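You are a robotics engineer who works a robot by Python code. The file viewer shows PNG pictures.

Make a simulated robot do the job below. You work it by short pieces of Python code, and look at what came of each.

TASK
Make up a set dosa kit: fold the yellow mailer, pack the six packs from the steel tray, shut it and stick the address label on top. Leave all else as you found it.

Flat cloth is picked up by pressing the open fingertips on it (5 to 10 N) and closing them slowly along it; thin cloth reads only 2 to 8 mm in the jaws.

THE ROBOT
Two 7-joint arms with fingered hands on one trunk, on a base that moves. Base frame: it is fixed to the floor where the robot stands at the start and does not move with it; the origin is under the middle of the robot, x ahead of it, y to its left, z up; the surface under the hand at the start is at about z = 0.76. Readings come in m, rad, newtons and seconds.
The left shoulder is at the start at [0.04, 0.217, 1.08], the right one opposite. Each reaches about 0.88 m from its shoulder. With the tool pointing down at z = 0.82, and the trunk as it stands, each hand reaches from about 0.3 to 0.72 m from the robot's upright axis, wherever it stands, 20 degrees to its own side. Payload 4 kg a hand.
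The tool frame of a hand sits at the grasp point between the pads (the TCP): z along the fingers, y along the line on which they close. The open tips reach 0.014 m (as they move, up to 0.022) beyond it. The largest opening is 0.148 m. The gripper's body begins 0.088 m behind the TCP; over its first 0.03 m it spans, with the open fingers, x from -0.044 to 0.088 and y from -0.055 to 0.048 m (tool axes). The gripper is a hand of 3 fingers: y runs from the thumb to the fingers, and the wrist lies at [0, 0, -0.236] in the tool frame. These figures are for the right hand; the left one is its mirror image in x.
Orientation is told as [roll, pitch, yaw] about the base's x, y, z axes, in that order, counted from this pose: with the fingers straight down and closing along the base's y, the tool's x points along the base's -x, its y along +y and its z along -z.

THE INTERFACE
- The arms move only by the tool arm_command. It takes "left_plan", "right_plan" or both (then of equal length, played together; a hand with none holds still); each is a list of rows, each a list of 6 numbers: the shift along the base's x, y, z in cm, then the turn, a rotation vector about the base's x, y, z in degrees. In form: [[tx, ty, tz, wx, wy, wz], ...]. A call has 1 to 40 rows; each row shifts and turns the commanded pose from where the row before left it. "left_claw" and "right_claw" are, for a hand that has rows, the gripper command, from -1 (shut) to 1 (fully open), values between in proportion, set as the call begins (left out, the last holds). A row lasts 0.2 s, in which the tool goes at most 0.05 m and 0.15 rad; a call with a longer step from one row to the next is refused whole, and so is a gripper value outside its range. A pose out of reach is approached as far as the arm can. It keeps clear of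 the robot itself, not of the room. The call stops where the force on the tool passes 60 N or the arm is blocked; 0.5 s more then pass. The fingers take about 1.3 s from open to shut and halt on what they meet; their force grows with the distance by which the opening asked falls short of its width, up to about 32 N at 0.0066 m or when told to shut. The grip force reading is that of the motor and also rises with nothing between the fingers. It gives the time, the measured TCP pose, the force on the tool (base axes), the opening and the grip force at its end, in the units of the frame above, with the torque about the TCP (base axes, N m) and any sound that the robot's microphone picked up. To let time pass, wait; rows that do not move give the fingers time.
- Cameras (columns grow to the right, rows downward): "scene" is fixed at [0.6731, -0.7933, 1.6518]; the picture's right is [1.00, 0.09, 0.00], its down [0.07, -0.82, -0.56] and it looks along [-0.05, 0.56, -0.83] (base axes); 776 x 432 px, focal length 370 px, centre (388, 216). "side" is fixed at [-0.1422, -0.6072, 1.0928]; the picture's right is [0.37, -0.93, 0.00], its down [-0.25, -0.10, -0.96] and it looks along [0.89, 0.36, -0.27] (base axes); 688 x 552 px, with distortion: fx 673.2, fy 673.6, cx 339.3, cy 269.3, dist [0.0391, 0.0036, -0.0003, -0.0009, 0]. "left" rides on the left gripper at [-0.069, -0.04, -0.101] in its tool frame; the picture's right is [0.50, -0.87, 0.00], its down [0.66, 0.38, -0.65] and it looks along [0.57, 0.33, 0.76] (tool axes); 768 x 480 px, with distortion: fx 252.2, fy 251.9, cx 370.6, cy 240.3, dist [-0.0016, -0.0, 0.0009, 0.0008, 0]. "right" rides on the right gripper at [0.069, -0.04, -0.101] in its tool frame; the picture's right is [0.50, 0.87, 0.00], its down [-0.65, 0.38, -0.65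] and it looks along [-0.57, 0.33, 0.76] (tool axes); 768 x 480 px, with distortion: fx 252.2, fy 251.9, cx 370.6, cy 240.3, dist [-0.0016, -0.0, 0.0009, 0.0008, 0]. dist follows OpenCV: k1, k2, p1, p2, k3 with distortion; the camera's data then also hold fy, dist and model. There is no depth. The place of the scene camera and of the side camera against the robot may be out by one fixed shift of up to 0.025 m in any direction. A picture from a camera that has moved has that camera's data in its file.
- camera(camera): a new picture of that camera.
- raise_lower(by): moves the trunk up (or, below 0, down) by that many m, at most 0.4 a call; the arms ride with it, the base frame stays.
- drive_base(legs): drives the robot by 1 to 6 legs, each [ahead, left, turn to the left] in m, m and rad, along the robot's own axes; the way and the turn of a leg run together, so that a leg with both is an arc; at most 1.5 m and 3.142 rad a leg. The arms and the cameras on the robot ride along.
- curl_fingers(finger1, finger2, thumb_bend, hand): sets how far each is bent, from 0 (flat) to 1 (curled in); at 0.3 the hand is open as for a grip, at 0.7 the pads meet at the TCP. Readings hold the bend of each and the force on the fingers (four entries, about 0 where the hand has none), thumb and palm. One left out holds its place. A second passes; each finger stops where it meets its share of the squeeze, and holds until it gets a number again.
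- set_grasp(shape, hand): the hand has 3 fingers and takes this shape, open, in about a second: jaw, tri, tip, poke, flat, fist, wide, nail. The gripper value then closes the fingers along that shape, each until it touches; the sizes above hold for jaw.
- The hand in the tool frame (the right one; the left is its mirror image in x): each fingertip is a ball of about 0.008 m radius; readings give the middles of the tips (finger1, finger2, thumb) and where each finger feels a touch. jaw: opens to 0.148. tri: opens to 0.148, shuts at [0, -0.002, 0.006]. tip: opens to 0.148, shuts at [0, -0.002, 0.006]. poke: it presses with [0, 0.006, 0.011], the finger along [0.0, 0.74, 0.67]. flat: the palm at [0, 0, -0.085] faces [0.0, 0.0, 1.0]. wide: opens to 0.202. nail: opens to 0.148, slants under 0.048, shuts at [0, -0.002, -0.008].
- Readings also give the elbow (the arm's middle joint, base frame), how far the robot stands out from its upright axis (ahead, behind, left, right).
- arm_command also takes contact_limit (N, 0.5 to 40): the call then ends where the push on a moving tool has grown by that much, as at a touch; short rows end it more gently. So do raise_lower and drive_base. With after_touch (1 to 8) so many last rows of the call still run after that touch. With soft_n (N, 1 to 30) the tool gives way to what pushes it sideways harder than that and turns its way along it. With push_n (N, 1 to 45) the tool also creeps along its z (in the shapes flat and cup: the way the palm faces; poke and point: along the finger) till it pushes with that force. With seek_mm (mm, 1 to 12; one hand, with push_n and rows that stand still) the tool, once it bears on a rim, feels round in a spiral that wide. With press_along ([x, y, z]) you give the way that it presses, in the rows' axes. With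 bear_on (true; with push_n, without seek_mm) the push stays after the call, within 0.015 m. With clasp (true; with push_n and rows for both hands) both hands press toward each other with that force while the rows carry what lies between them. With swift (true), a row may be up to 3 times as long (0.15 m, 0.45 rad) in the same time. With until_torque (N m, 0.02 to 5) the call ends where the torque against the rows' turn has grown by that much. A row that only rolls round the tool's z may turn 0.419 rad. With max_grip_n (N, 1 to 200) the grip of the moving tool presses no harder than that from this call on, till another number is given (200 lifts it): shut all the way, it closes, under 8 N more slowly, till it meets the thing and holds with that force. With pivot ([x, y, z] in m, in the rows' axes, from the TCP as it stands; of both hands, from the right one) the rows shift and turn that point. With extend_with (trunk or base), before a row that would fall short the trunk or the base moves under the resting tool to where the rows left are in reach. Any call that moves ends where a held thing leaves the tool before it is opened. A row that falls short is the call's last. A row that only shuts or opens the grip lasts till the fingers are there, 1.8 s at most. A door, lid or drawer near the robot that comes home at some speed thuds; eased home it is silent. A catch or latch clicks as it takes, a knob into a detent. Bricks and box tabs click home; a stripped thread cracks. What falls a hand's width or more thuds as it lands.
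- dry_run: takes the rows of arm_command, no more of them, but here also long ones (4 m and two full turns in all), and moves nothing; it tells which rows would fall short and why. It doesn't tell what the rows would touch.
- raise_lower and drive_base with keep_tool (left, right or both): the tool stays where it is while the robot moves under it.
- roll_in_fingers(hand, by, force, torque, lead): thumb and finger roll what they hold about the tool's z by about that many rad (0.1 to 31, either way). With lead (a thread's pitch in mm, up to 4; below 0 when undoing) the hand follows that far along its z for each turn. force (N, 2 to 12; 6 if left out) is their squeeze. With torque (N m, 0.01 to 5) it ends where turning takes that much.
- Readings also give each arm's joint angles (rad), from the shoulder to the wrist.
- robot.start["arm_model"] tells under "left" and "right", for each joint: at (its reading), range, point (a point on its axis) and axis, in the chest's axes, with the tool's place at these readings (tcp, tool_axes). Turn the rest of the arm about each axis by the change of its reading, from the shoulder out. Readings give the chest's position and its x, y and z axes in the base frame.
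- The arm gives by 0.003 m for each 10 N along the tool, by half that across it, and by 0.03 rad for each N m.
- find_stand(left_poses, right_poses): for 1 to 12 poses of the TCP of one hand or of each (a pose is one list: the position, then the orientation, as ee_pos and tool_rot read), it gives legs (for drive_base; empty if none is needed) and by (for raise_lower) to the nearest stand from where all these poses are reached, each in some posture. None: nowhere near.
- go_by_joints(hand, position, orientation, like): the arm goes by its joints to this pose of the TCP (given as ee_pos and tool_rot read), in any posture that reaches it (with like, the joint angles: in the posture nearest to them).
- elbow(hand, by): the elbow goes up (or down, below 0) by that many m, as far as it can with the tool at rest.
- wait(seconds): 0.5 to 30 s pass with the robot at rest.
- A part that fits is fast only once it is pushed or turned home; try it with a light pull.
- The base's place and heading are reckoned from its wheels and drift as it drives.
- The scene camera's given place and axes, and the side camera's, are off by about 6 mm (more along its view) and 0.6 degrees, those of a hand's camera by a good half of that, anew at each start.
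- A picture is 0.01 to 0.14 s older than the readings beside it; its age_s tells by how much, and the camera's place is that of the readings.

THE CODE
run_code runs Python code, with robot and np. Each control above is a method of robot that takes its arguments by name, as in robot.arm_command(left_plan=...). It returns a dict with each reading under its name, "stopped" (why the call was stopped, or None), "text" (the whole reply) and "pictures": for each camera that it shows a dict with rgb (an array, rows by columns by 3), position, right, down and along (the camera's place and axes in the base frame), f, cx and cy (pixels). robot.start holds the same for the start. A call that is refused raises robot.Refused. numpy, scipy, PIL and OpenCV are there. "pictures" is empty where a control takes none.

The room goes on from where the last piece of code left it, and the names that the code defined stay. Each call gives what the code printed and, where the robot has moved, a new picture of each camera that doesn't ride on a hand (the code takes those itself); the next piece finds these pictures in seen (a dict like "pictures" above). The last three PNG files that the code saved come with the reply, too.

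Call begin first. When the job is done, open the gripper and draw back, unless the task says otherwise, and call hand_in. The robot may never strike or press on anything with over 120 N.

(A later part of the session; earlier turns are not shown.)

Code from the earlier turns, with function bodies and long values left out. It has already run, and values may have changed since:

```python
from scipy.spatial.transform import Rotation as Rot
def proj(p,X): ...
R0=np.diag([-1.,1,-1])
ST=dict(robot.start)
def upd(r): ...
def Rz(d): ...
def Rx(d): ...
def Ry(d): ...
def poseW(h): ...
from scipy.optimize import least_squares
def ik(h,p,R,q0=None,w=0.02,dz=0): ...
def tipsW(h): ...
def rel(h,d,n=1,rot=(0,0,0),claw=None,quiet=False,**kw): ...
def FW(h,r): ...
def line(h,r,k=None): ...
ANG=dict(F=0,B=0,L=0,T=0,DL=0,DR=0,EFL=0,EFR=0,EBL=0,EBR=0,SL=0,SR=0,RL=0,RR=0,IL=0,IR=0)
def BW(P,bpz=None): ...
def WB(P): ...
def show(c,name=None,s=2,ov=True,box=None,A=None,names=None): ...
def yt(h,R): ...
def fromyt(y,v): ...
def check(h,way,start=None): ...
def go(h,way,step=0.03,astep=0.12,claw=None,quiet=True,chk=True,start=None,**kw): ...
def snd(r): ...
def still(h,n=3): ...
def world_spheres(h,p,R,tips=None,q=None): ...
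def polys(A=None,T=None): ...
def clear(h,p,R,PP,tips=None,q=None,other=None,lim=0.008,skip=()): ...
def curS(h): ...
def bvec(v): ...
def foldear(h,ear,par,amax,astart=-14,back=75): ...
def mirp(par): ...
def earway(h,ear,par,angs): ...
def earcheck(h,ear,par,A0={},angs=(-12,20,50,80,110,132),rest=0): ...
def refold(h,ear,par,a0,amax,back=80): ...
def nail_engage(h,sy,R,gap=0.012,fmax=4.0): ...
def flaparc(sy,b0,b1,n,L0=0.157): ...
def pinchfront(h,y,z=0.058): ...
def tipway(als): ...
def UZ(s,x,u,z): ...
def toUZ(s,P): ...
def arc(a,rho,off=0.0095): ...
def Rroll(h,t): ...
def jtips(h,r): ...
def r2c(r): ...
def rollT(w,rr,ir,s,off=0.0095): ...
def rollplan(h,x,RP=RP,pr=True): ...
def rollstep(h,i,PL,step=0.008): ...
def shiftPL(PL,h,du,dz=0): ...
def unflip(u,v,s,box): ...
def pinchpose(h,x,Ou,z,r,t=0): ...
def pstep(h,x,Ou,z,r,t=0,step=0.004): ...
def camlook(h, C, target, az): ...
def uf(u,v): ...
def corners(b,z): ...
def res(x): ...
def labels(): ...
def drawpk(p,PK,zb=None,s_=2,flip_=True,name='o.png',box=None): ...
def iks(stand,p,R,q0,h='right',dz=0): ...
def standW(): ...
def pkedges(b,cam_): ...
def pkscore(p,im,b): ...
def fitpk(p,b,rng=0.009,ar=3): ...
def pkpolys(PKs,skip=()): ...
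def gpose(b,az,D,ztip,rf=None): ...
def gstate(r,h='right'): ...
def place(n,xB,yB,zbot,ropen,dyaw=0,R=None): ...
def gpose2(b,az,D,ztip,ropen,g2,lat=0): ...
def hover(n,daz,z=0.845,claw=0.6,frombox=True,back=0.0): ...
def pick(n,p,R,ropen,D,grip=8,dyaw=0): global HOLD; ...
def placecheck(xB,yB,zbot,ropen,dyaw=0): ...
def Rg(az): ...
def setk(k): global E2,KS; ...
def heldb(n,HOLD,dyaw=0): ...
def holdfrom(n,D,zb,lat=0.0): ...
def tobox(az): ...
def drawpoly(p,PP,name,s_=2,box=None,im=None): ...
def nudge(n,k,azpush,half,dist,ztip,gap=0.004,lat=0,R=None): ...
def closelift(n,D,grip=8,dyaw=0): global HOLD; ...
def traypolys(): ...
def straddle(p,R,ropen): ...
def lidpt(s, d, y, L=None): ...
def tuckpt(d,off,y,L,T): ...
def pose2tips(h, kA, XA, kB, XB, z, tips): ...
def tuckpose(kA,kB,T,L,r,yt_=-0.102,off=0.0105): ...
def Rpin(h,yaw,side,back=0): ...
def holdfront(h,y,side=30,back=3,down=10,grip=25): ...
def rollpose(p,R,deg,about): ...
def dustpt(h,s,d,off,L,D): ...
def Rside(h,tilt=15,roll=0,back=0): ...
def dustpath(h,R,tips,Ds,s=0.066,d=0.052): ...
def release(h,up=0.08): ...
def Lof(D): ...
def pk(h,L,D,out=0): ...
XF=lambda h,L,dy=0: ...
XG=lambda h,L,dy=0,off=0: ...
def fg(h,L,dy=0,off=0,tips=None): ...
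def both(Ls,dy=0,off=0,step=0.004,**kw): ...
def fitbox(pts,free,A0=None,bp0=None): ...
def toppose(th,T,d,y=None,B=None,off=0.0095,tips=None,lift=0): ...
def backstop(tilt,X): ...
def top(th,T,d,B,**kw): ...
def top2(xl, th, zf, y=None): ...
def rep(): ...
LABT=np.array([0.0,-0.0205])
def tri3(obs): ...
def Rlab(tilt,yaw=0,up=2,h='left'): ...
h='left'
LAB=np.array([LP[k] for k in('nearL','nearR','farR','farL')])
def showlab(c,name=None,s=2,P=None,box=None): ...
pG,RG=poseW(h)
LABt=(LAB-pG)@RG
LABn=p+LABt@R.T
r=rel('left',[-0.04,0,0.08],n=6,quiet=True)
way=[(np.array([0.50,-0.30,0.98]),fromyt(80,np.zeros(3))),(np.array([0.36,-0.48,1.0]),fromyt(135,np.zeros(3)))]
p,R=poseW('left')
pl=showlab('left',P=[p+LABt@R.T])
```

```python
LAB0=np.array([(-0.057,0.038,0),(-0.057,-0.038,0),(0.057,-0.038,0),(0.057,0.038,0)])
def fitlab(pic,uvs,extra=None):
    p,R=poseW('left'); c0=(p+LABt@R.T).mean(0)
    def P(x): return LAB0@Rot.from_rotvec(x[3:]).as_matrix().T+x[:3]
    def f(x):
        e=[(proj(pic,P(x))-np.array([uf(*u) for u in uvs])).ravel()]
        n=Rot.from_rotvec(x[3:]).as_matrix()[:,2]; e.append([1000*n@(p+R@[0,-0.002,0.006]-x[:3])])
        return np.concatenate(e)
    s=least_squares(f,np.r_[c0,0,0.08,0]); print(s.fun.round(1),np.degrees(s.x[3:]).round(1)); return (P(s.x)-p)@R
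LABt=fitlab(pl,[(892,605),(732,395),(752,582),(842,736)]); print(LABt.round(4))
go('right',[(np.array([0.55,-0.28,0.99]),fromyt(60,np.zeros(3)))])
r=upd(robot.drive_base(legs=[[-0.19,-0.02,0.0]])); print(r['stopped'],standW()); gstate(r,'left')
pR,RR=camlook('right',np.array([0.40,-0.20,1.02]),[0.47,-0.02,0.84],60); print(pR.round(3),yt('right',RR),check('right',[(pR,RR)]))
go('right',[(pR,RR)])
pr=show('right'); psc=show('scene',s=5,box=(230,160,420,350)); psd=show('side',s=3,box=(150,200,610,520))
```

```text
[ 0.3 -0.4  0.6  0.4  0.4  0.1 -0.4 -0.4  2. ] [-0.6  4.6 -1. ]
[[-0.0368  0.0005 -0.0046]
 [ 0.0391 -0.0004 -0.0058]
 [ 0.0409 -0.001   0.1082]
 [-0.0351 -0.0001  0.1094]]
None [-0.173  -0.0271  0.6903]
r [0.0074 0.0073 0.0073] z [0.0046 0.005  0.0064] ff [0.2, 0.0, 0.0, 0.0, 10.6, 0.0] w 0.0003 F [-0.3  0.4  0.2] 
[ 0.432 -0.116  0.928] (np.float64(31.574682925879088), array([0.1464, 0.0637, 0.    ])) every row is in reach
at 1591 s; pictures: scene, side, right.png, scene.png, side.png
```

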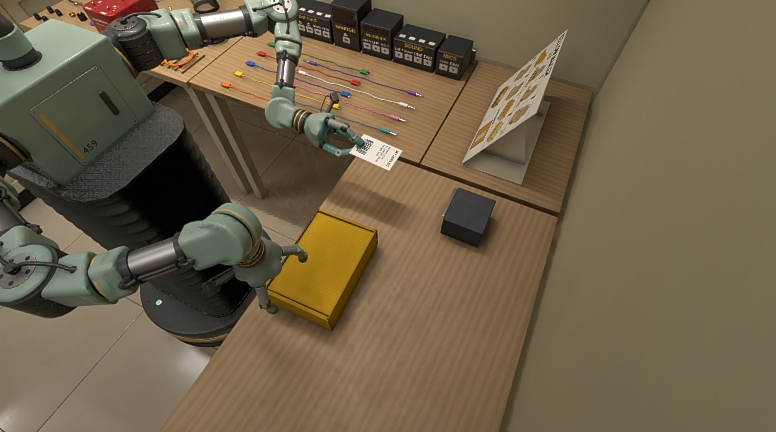

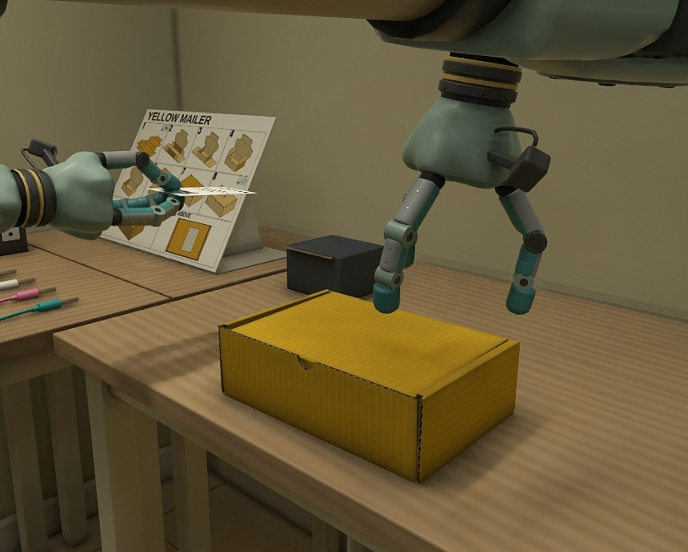

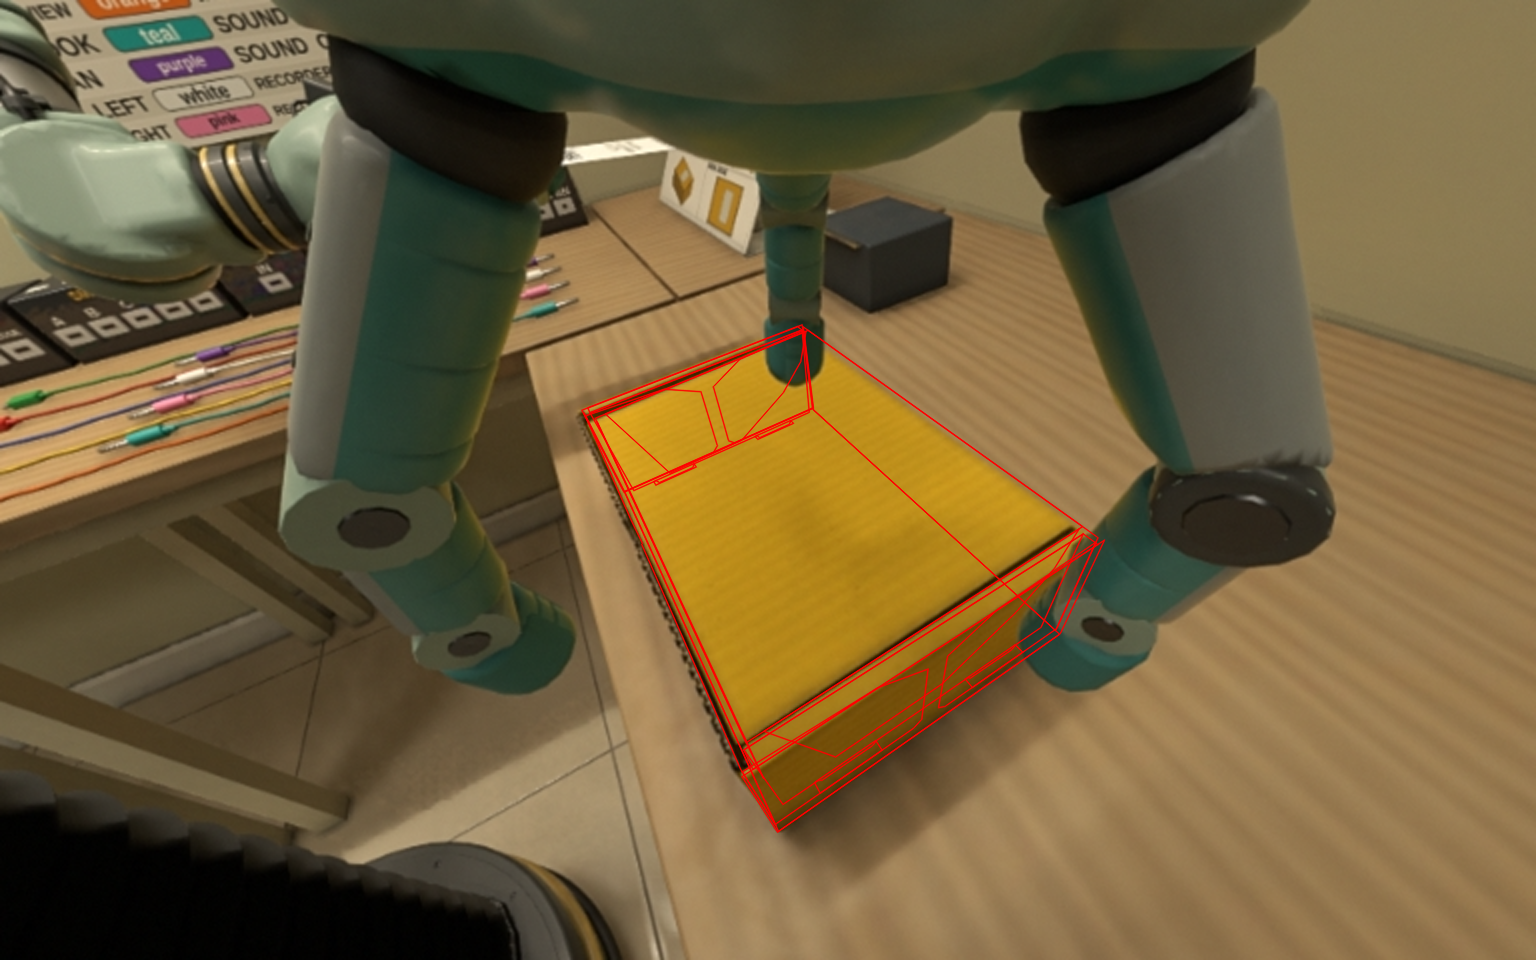

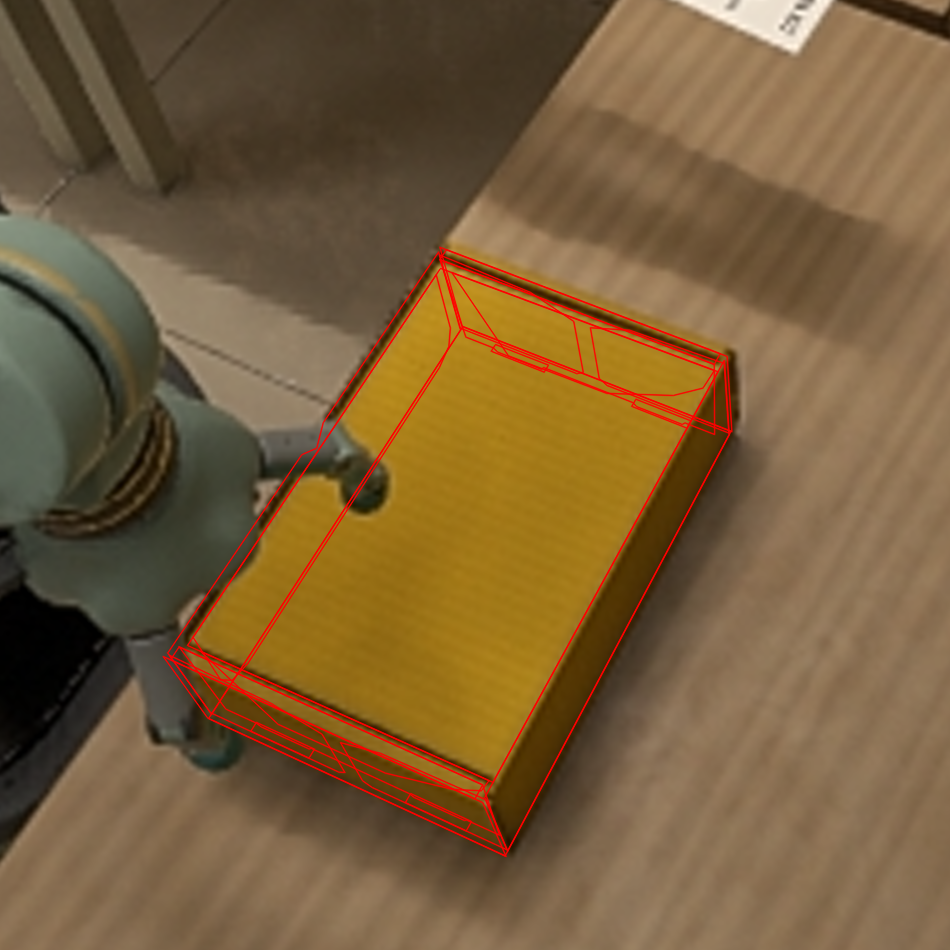

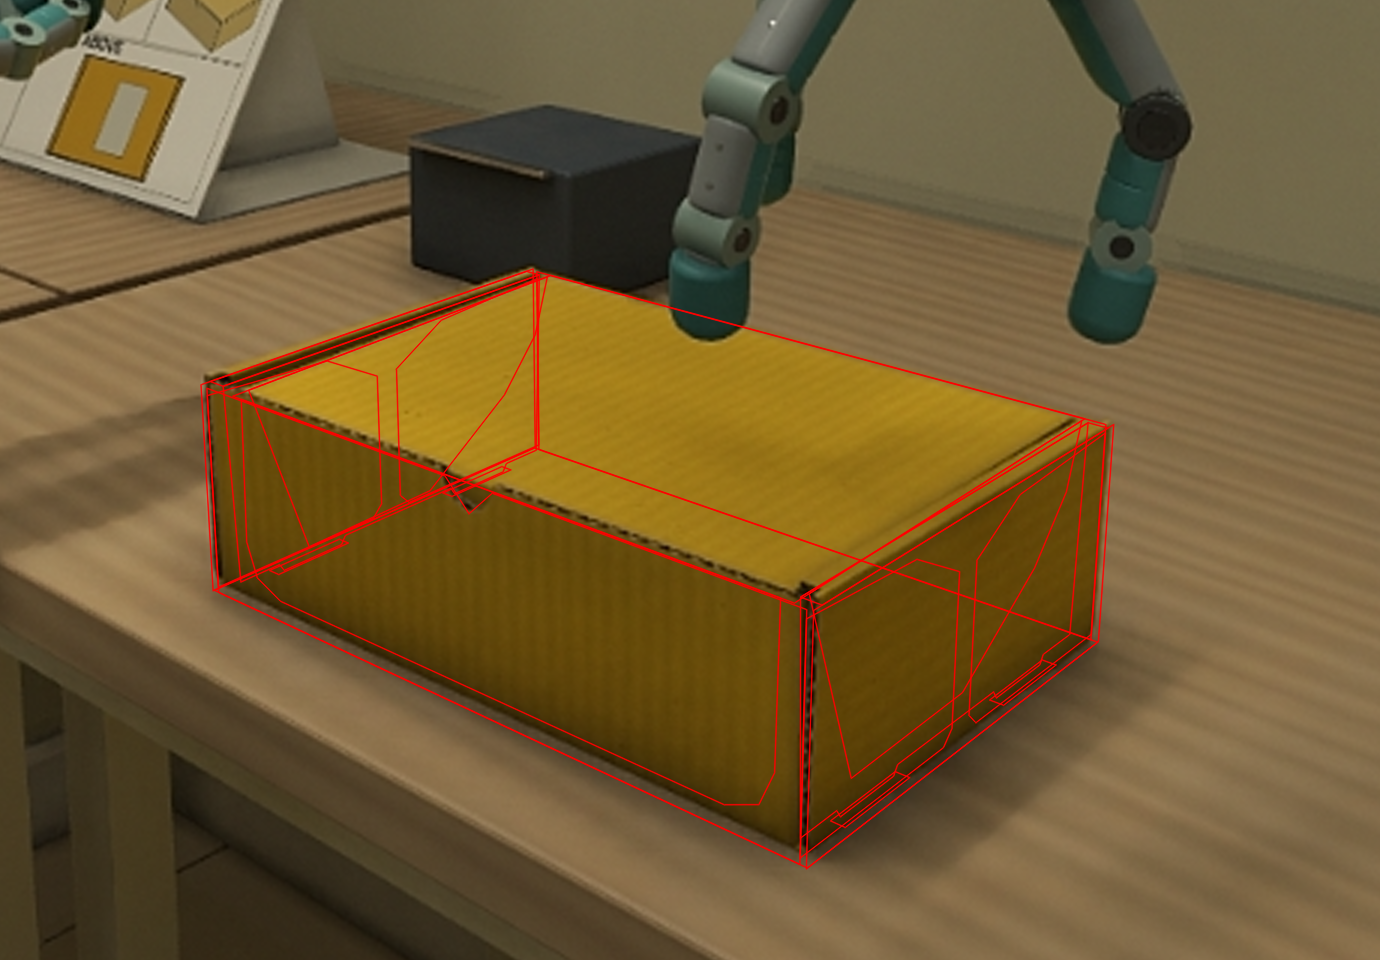

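```python
pts=[(None,(-0.086,0.129,0.079),uf(578,412),pr),(None,(-0.086,-0.129,0.079),uf(738,775),pr),(None,(0.085,-0.129,0.079),uf(1092,541),pr),(None,(-0.086,-0.129,0.0),uf(778,826),pr)]
BP,_=fitbox(pts,[]); ANG.update(L=91.3)
def placepose(t,dz=0,dx=0):
    # label tilted t deg about its far edge, far edge on the lid
    Q=(LAB0-[0.057,0,0])@Ry(t).T+[0.057+dx,LABT[1],0.0788+dz]; Qw=BW(Q)
    a=LABt-LABt.mean(0); b=Qw-Qw.mean(0); U,S,Vt=np.linalg.svd(b.T@a); R=U@np.diag([1,1,np.linalg.det(U@Vt)])@Vt
    return Qw.mean(0)-R@LABt.mean(0),R,Qw
PPb={k:v for k,v in polys().items() if k in('L','F','B','SL','SR','RL','RR')}
Rpr=Rz(BP[2])@Rx(15)@Rz(90)@R0; ppr=BW([0.040,LABT[1],0.094])-Rpr@[0,0,0.006]; qr,e1,e2=ik('right',ppr,Rpr); print('right',qr.round(2),e1,WB(ppr+Rpr@[0,0,-0.236]).round(3))
for t in (14,16,18,20):
    p,R,Qw=placepose(t); q,e1,e2=ik('left',p,R)
    print(t,WB(p).round(3),q.round(2),round(e1,4),clear('left',p,R,PPb,None,q,lim=0.012),'|',clear('left',p,R,PPb,jtips('left',0.016),q,lim=0.012))
    print('    R:',clear('right',ppr,Rpr,{'lab':Qw},jtips('right',0.009),qr,other=world_spheres('left',p,R,None,q),lim=0.015))
p,R,Qw=placepose(17,0.04); print(check('left',[(p+[0,0.1,0.03],R),(p,R),placepose(17)[:2]]))
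```

```text
[ 0.4697 -0.0006  1.8366] [ 1.8  2.2  0.7  0.7 -3.4  3.5  2.1 -2.2]
right [ 1.49 -0.14 -1.5   0.19 -1.92  1.65 -0.21] 0.002183819896912716 [ 0.04  -0.083  0.328]
14 [-0.049 -0.019  0.105] [ 1.13  0.2  -1.73  1.81  0.48 -2.07 -0.73] 0.0 f1mid/F 6, f0mid/F 7, f1mid/L 10, f0mid/L 11, f1prox/F 11 | f1mid/F 3, f0mid/F 4, f1mid/L 7, f0mid/L 9, f1prox/F 10, f1dist/L 11, f0prox/F 11
    R: f0tip/lab -1, f0dist/lab 0, f1tip/lab 3, f2tip/lab 4, f1dist/lab 6, f2dist/lab 8, f0mid/lab 9
16 [-0.048 -0.019  0.109] [ 1.16  0.2  -1.74  1.82  0.55 -2.07 -0.73] 0.0 f1mid/F 11, f0mid/F 12 | f1mid/F 8, f0mid/F 9
    R: f0tip/lab -2, f0dist/lab -1, f1tip/lab 2, f2tip/lab 3, f1dist/lab 5, f2dist/lab 7, f0mid/lab 8
18 [-0.047 -0.019  0.112] [ 1.2   0.2  -1.74  1.83  0.62 -2.07 -0.72] 0.0  | 
    R: f0tip/lab -3, f0dist/lab -2, f1tip/lab 1, f2tip/lab 3, f1dist/lab 4, f0mid/lab 7, f2dist/lab 7
20 [-0.045 -0.019  0.116] [ 1.24  0.2  -1.76  1.84  0.69 -2.06 -0.7 ] 0.0  | 
    R: f0tip/lab -4, f0dist/lab -3, f1tip/lab 0, f2tip/lab 3, f1dist/lab 3, f0mid/lab 5, f2dist/lab 7
every row is in reach
at 1591 s; pictures: scene, side
```

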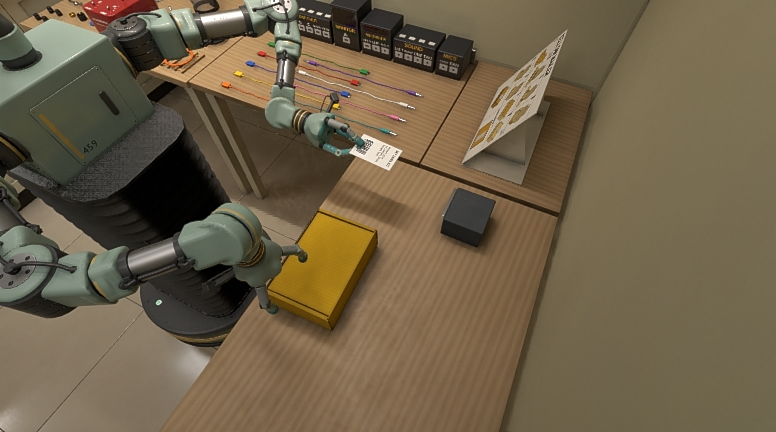

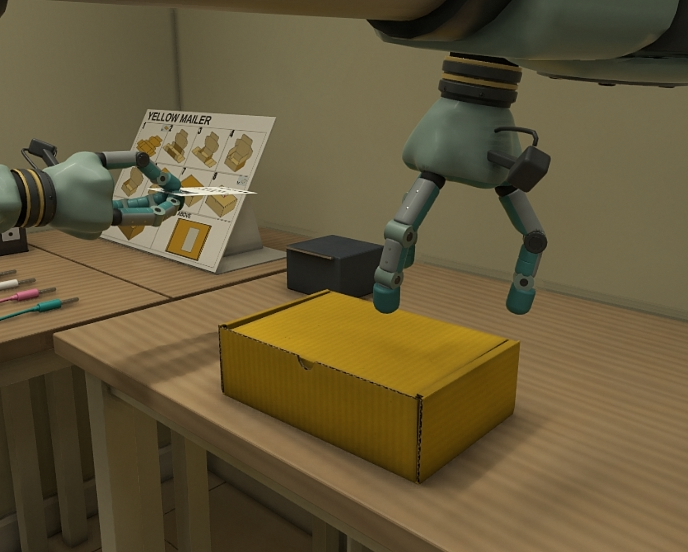

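```python
go('right',[(np.array([0.43,-0.24,0.97]),poseW('right')[1])])
r=upd(robot.drive_base(legs=[[0.04,0.01,0.0]])); print(r['stopped'],standW())
p,R,Qw=placepose(16,0.03)
way=[(p+[0,0.12,0.04],R),(p,R)]; print(check('left',way))
go('left',way,step=0.015,astep=0.06); r=still('left'); gstate(r,'left'); print(ST['left_joint angles'])
pR,RR=camlook('right',np.array([0.455,-0.185,1.03]),[0.47,-0.02,0.84],85); qr=ik('right',pR,RR)[0]; c=clear('right',pR,RR,{'lab':Qw,**PPb},None,qr,other=curS('left'),lim=0.02); print(c)
if not c: go('right',[(pR,RR)])
def labnow():
    p,R=poseW('left'); return p+LABt@R.T
RIM=np.array([(-0.086,0.129,0.079),(-0.086,-0.129,0.079),(0.085,-0.129,0.079),(0.085,0.129,0.079)])
pr=showlab('right',P=[labnow(),BW(RIM)]); pl=showlab('left',P=[labnow(),BW(RIM)]); psd=showlab('side',s=3,box=(100,150,560,520),P=[labnow(),BW(RIM)])
```

```text
None [-0.1324 -0.0081  0.5757]
every row is in reach
r [0.0074 0.0073 0.0073] z [0.0046 0.005  0.0064] ff [0.1, 0.1, 0.0, 0.0, 10.3, 0.0] w 0.0003 F [0.1 0.  0.2] 
[1.189, 0.169, -1.73, 1.99, 0.764, -2.379, -0.559]
at 1603 s; pictures: scene, side, right.png, left.png, side.png
```

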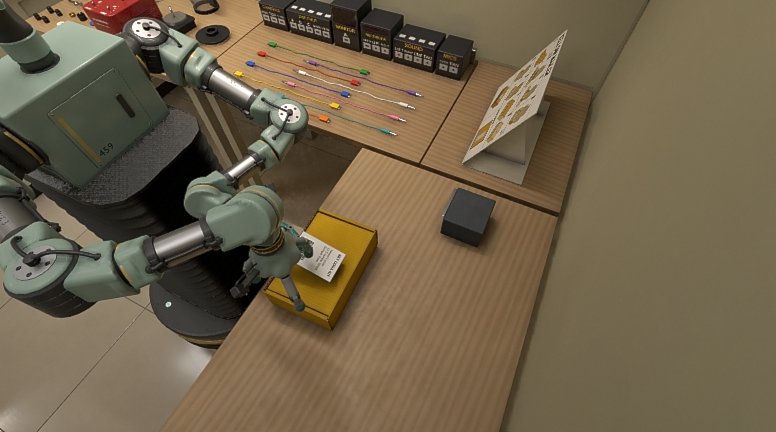

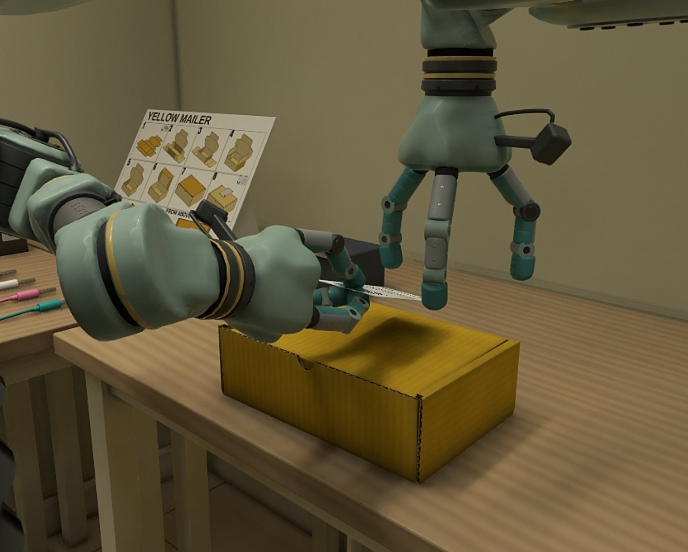

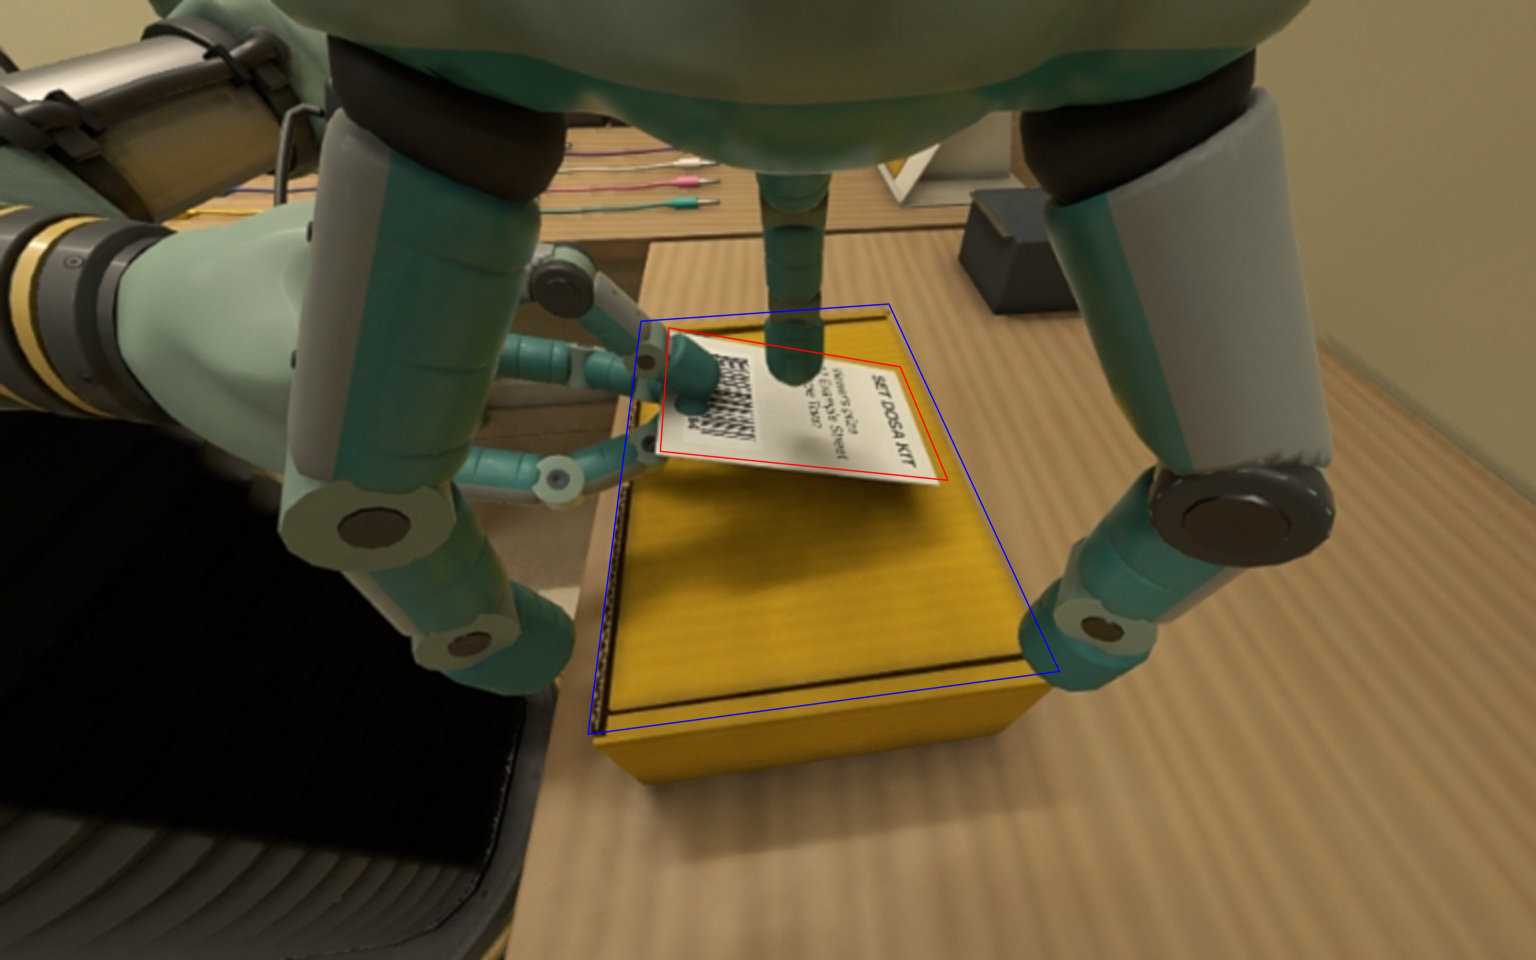

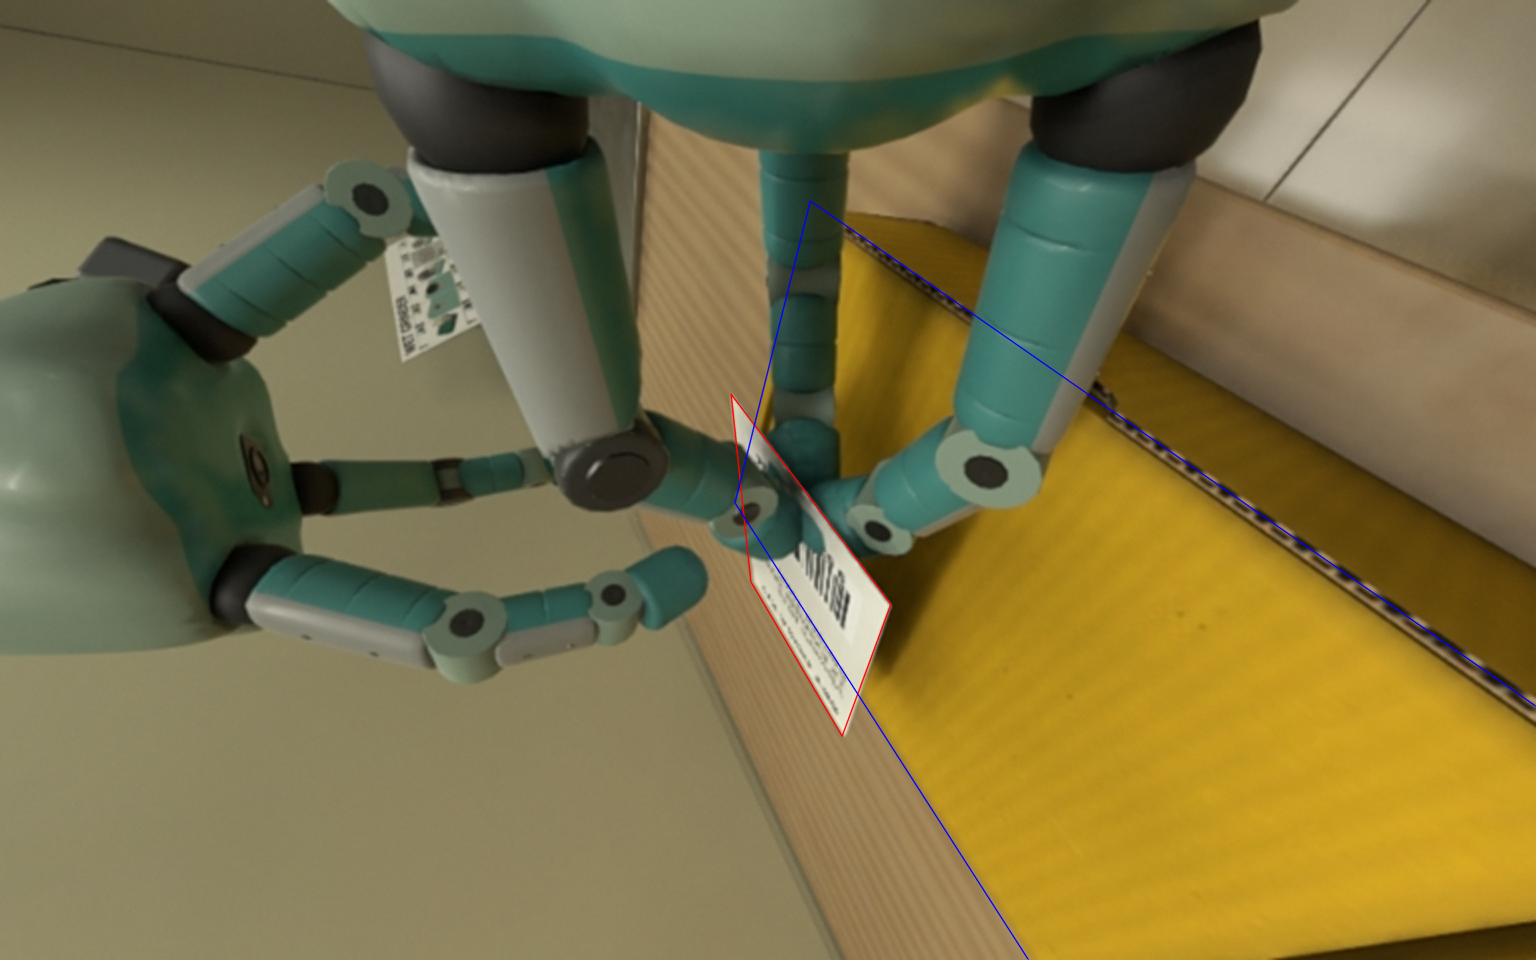

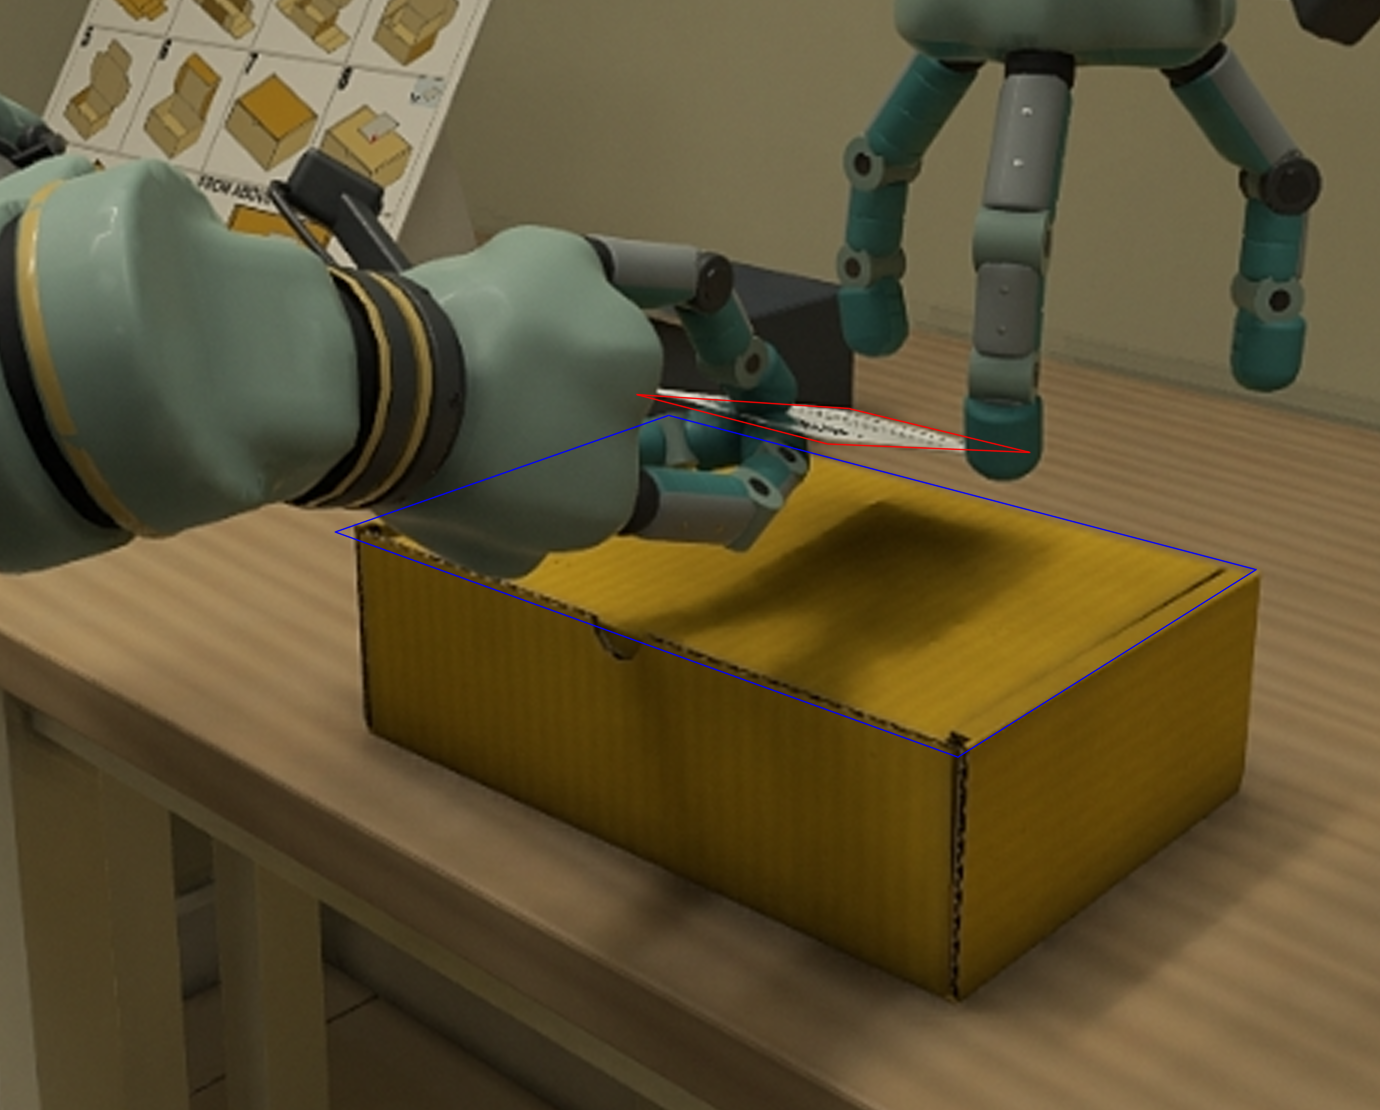

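```python
print(poseW('left')); print(poseW('right'))
print(LABt, LABT, BP)
print(labnow())
print(WB(labnow()))
print(ppr, Rpr)
```

```text
(array([ 0.4236, -0.0212,  0.9018]), array([[ 0.0392, -0.2784,  0.9597],
       [-0.9991,  0.0035,  0.0419],
       [-0.015 , -0.9604, -0.2781]]))
(array([ 0.4625, -0.105 ,  0.9288]), array([[-0.5792, -0.8152, -0.0006],
       [-0.8152,  0.5792, -0.0008],
       [ 0.001 , -0.    , -1.    ]]))
[[-0.0368  0.0005 -0.0046]
 [ 0.0391 -0.0004 -0.0058]
 [ 0.0409 -0.001   0.1082]
 [-0.0351 -0.0001  0.1094]] [ 0.     -0.0205] (np.float64(0.469704075191817), np.float64(-0.000593148454835243), np.float64(1.8365571123827005))
[[ 0.4176  0.0154  0.9032]
 [ 0.4197 -0.0605  0.9032]
 [ 0.5293 -0.0575  0.8721]
 [ 0.5272  0.0184  0.872 ]]
[[-0.0516  0.0177  0.1422]
 [-0.0519 -0.0583  0.1422]
 [ 0.0577 -0.0588  0.1111]
 [ 0.0581  0.0172  0.111 ]]
[ 0.5104 -0.0214  0.8608] [[ 0.031  -0.9995 -0.0083]
 [-0.9654 -0.032   0.2587]
 [-0.2588  0.     -0.9659]]
at 1603 s; pictures: none, as the robot has not moved
```

```python
showlab('right','right.png',s=2,P=[labnow(),BW(RIM)])
showlab('side','side.png',s=3,P=[labnow(),BW(RIM)],box=(100,150,560,520))
showlab('left','left.png',s=2,P=[labnow(),BW(RIM)])
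print(RIM); print(tipsW('left')); print(WB(np.array(tipsW('left'))))
```

```text
[[-0.086  0.129  0.079]
 [-0.086 -0.129  0.079]
 [ 0.085 -0.129  0.079]
 [ 0.085  0.129  0.079]]
[[ 0.4266 -0.0148  0.8967]
 [ 0.4275 -0.0272  0.8967]
 [ 0.4317 -0.0209  0.907 ]]
[[-0.0436 -0.0128  0.1357]
 [-0.043  -0.0252  0.1357]
 [-0.0386 -0.0191  0.146 ]]
at 1603 s; pictures: right.png, side.png, left.png
```

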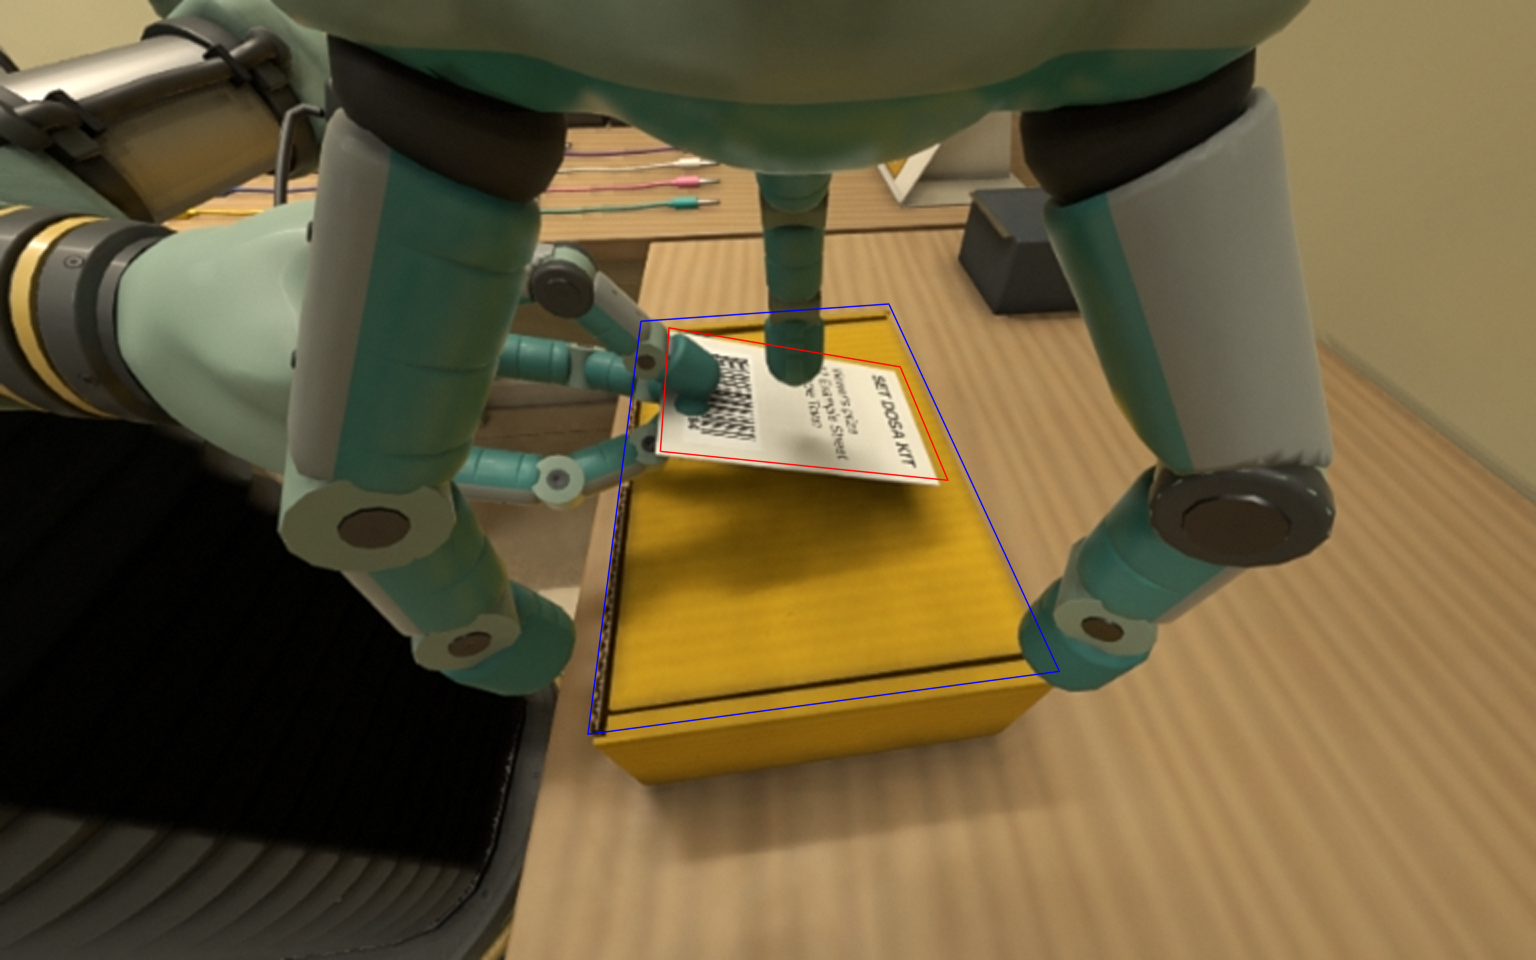

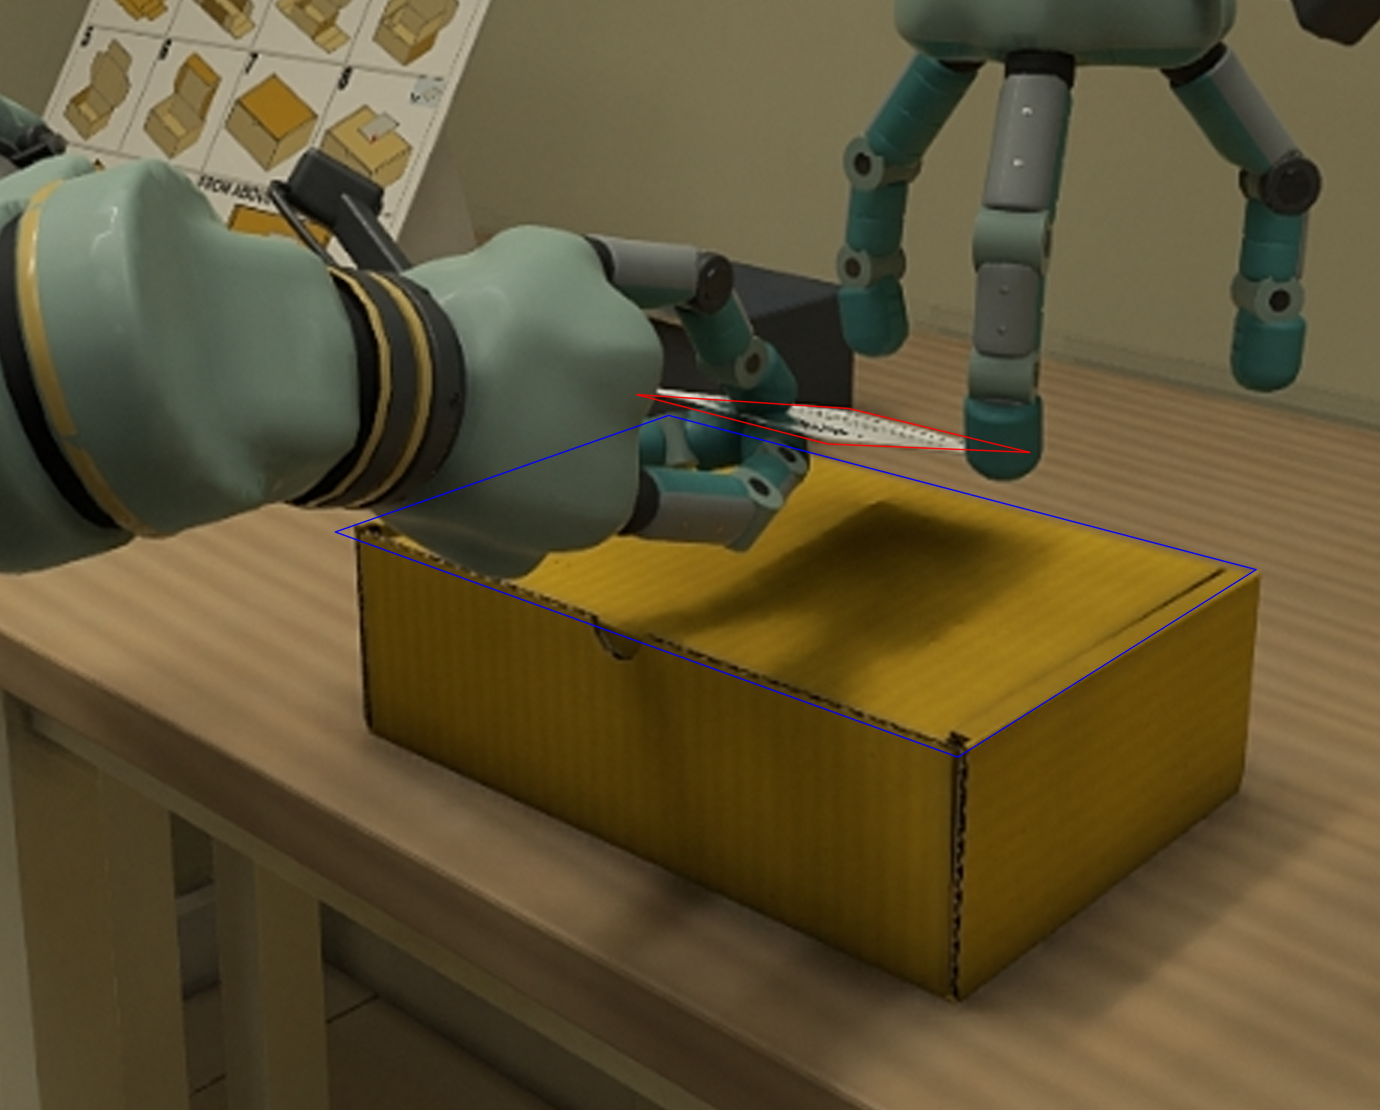

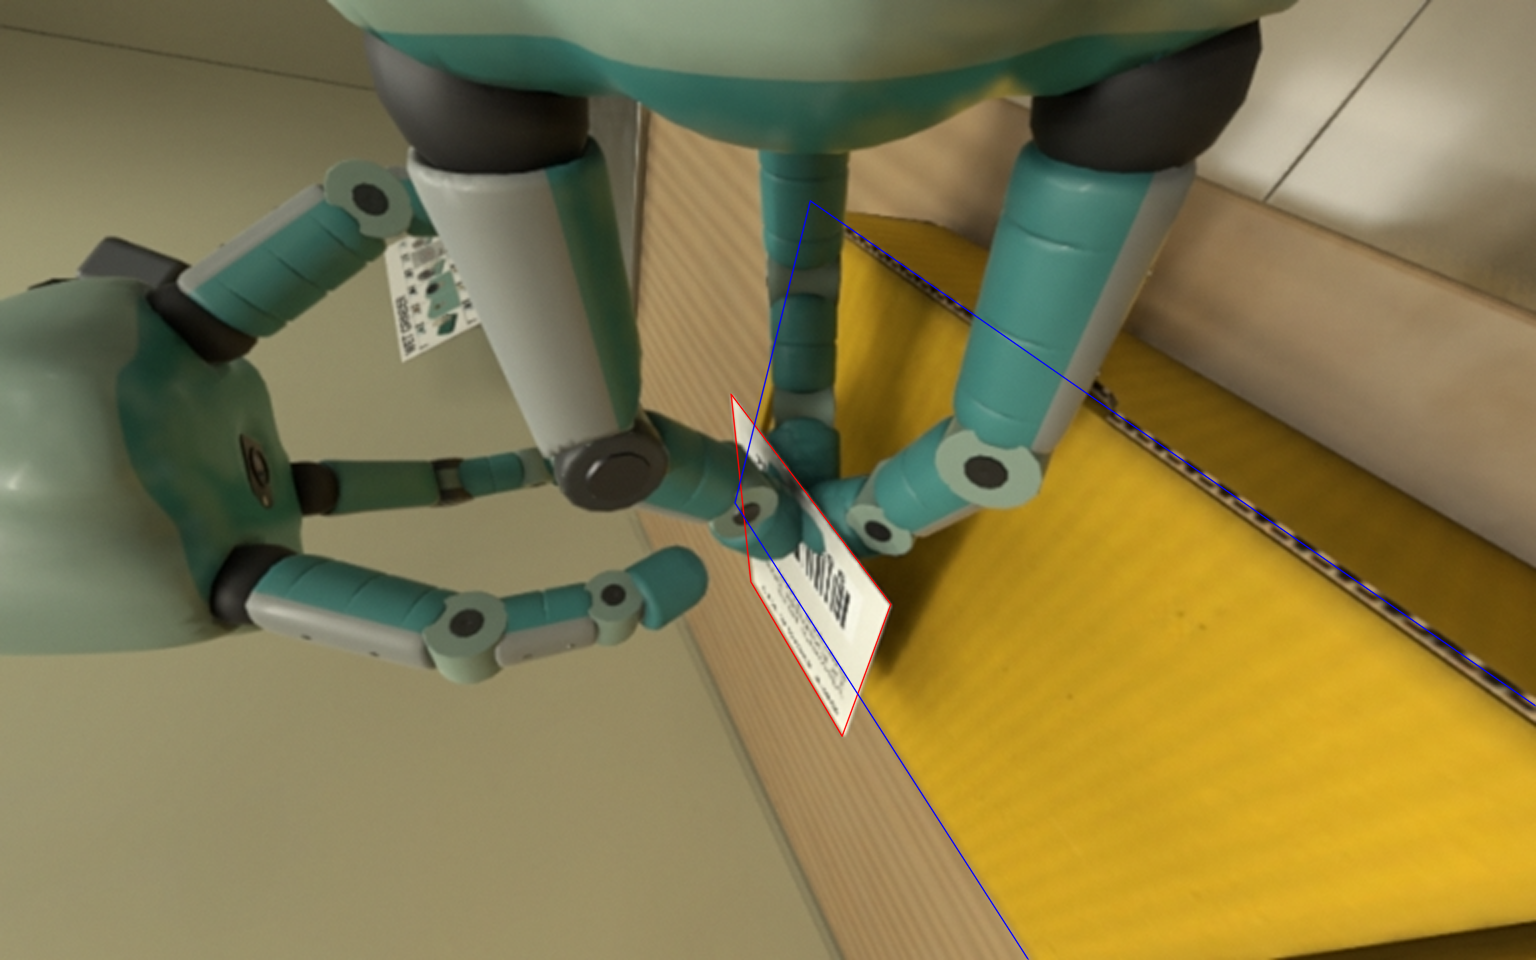

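```python
p,R,Qw=placepose(16,0.008,0.0005)
r=go('left',[(p,R)],step=0.006,contact_limit=2.0); print(r['stopped']); print(line('left',r))
print(WB(labnow()))
showlab('right','right.png',s=3,P=[labnow(),BW(RIM)],box=(200,90,520,380))
showlab('side','side.png',s=3,P=[labnow(),BW(RIM)],box=(100,150,560,520))
showlab('left','left.png',s=2,P=[labnow(),BW(RIM)])
```

```text
None
tip [[0.4256, -0.0147, 0.8713], [0.4267, -0.027, 0.8712], [0.4308, -0.0208, 0.8816]] F [-0.3 -0.   0.2] ff [0.0, 0.1, 10.5, 0.1] touch [None, None, [0.429, -0.0216, 0.8769]]  []
None
[[-0.0528  0.0178  0.1169]
 [-0.0525 -0.0582  0.1168]
 [ 0.0571 -0.0577  0.0853]
 [ 0.0568  0.0183  0.0854]]
at 1604 s; pictures: scene, side, right.png, side.png, left.png
```

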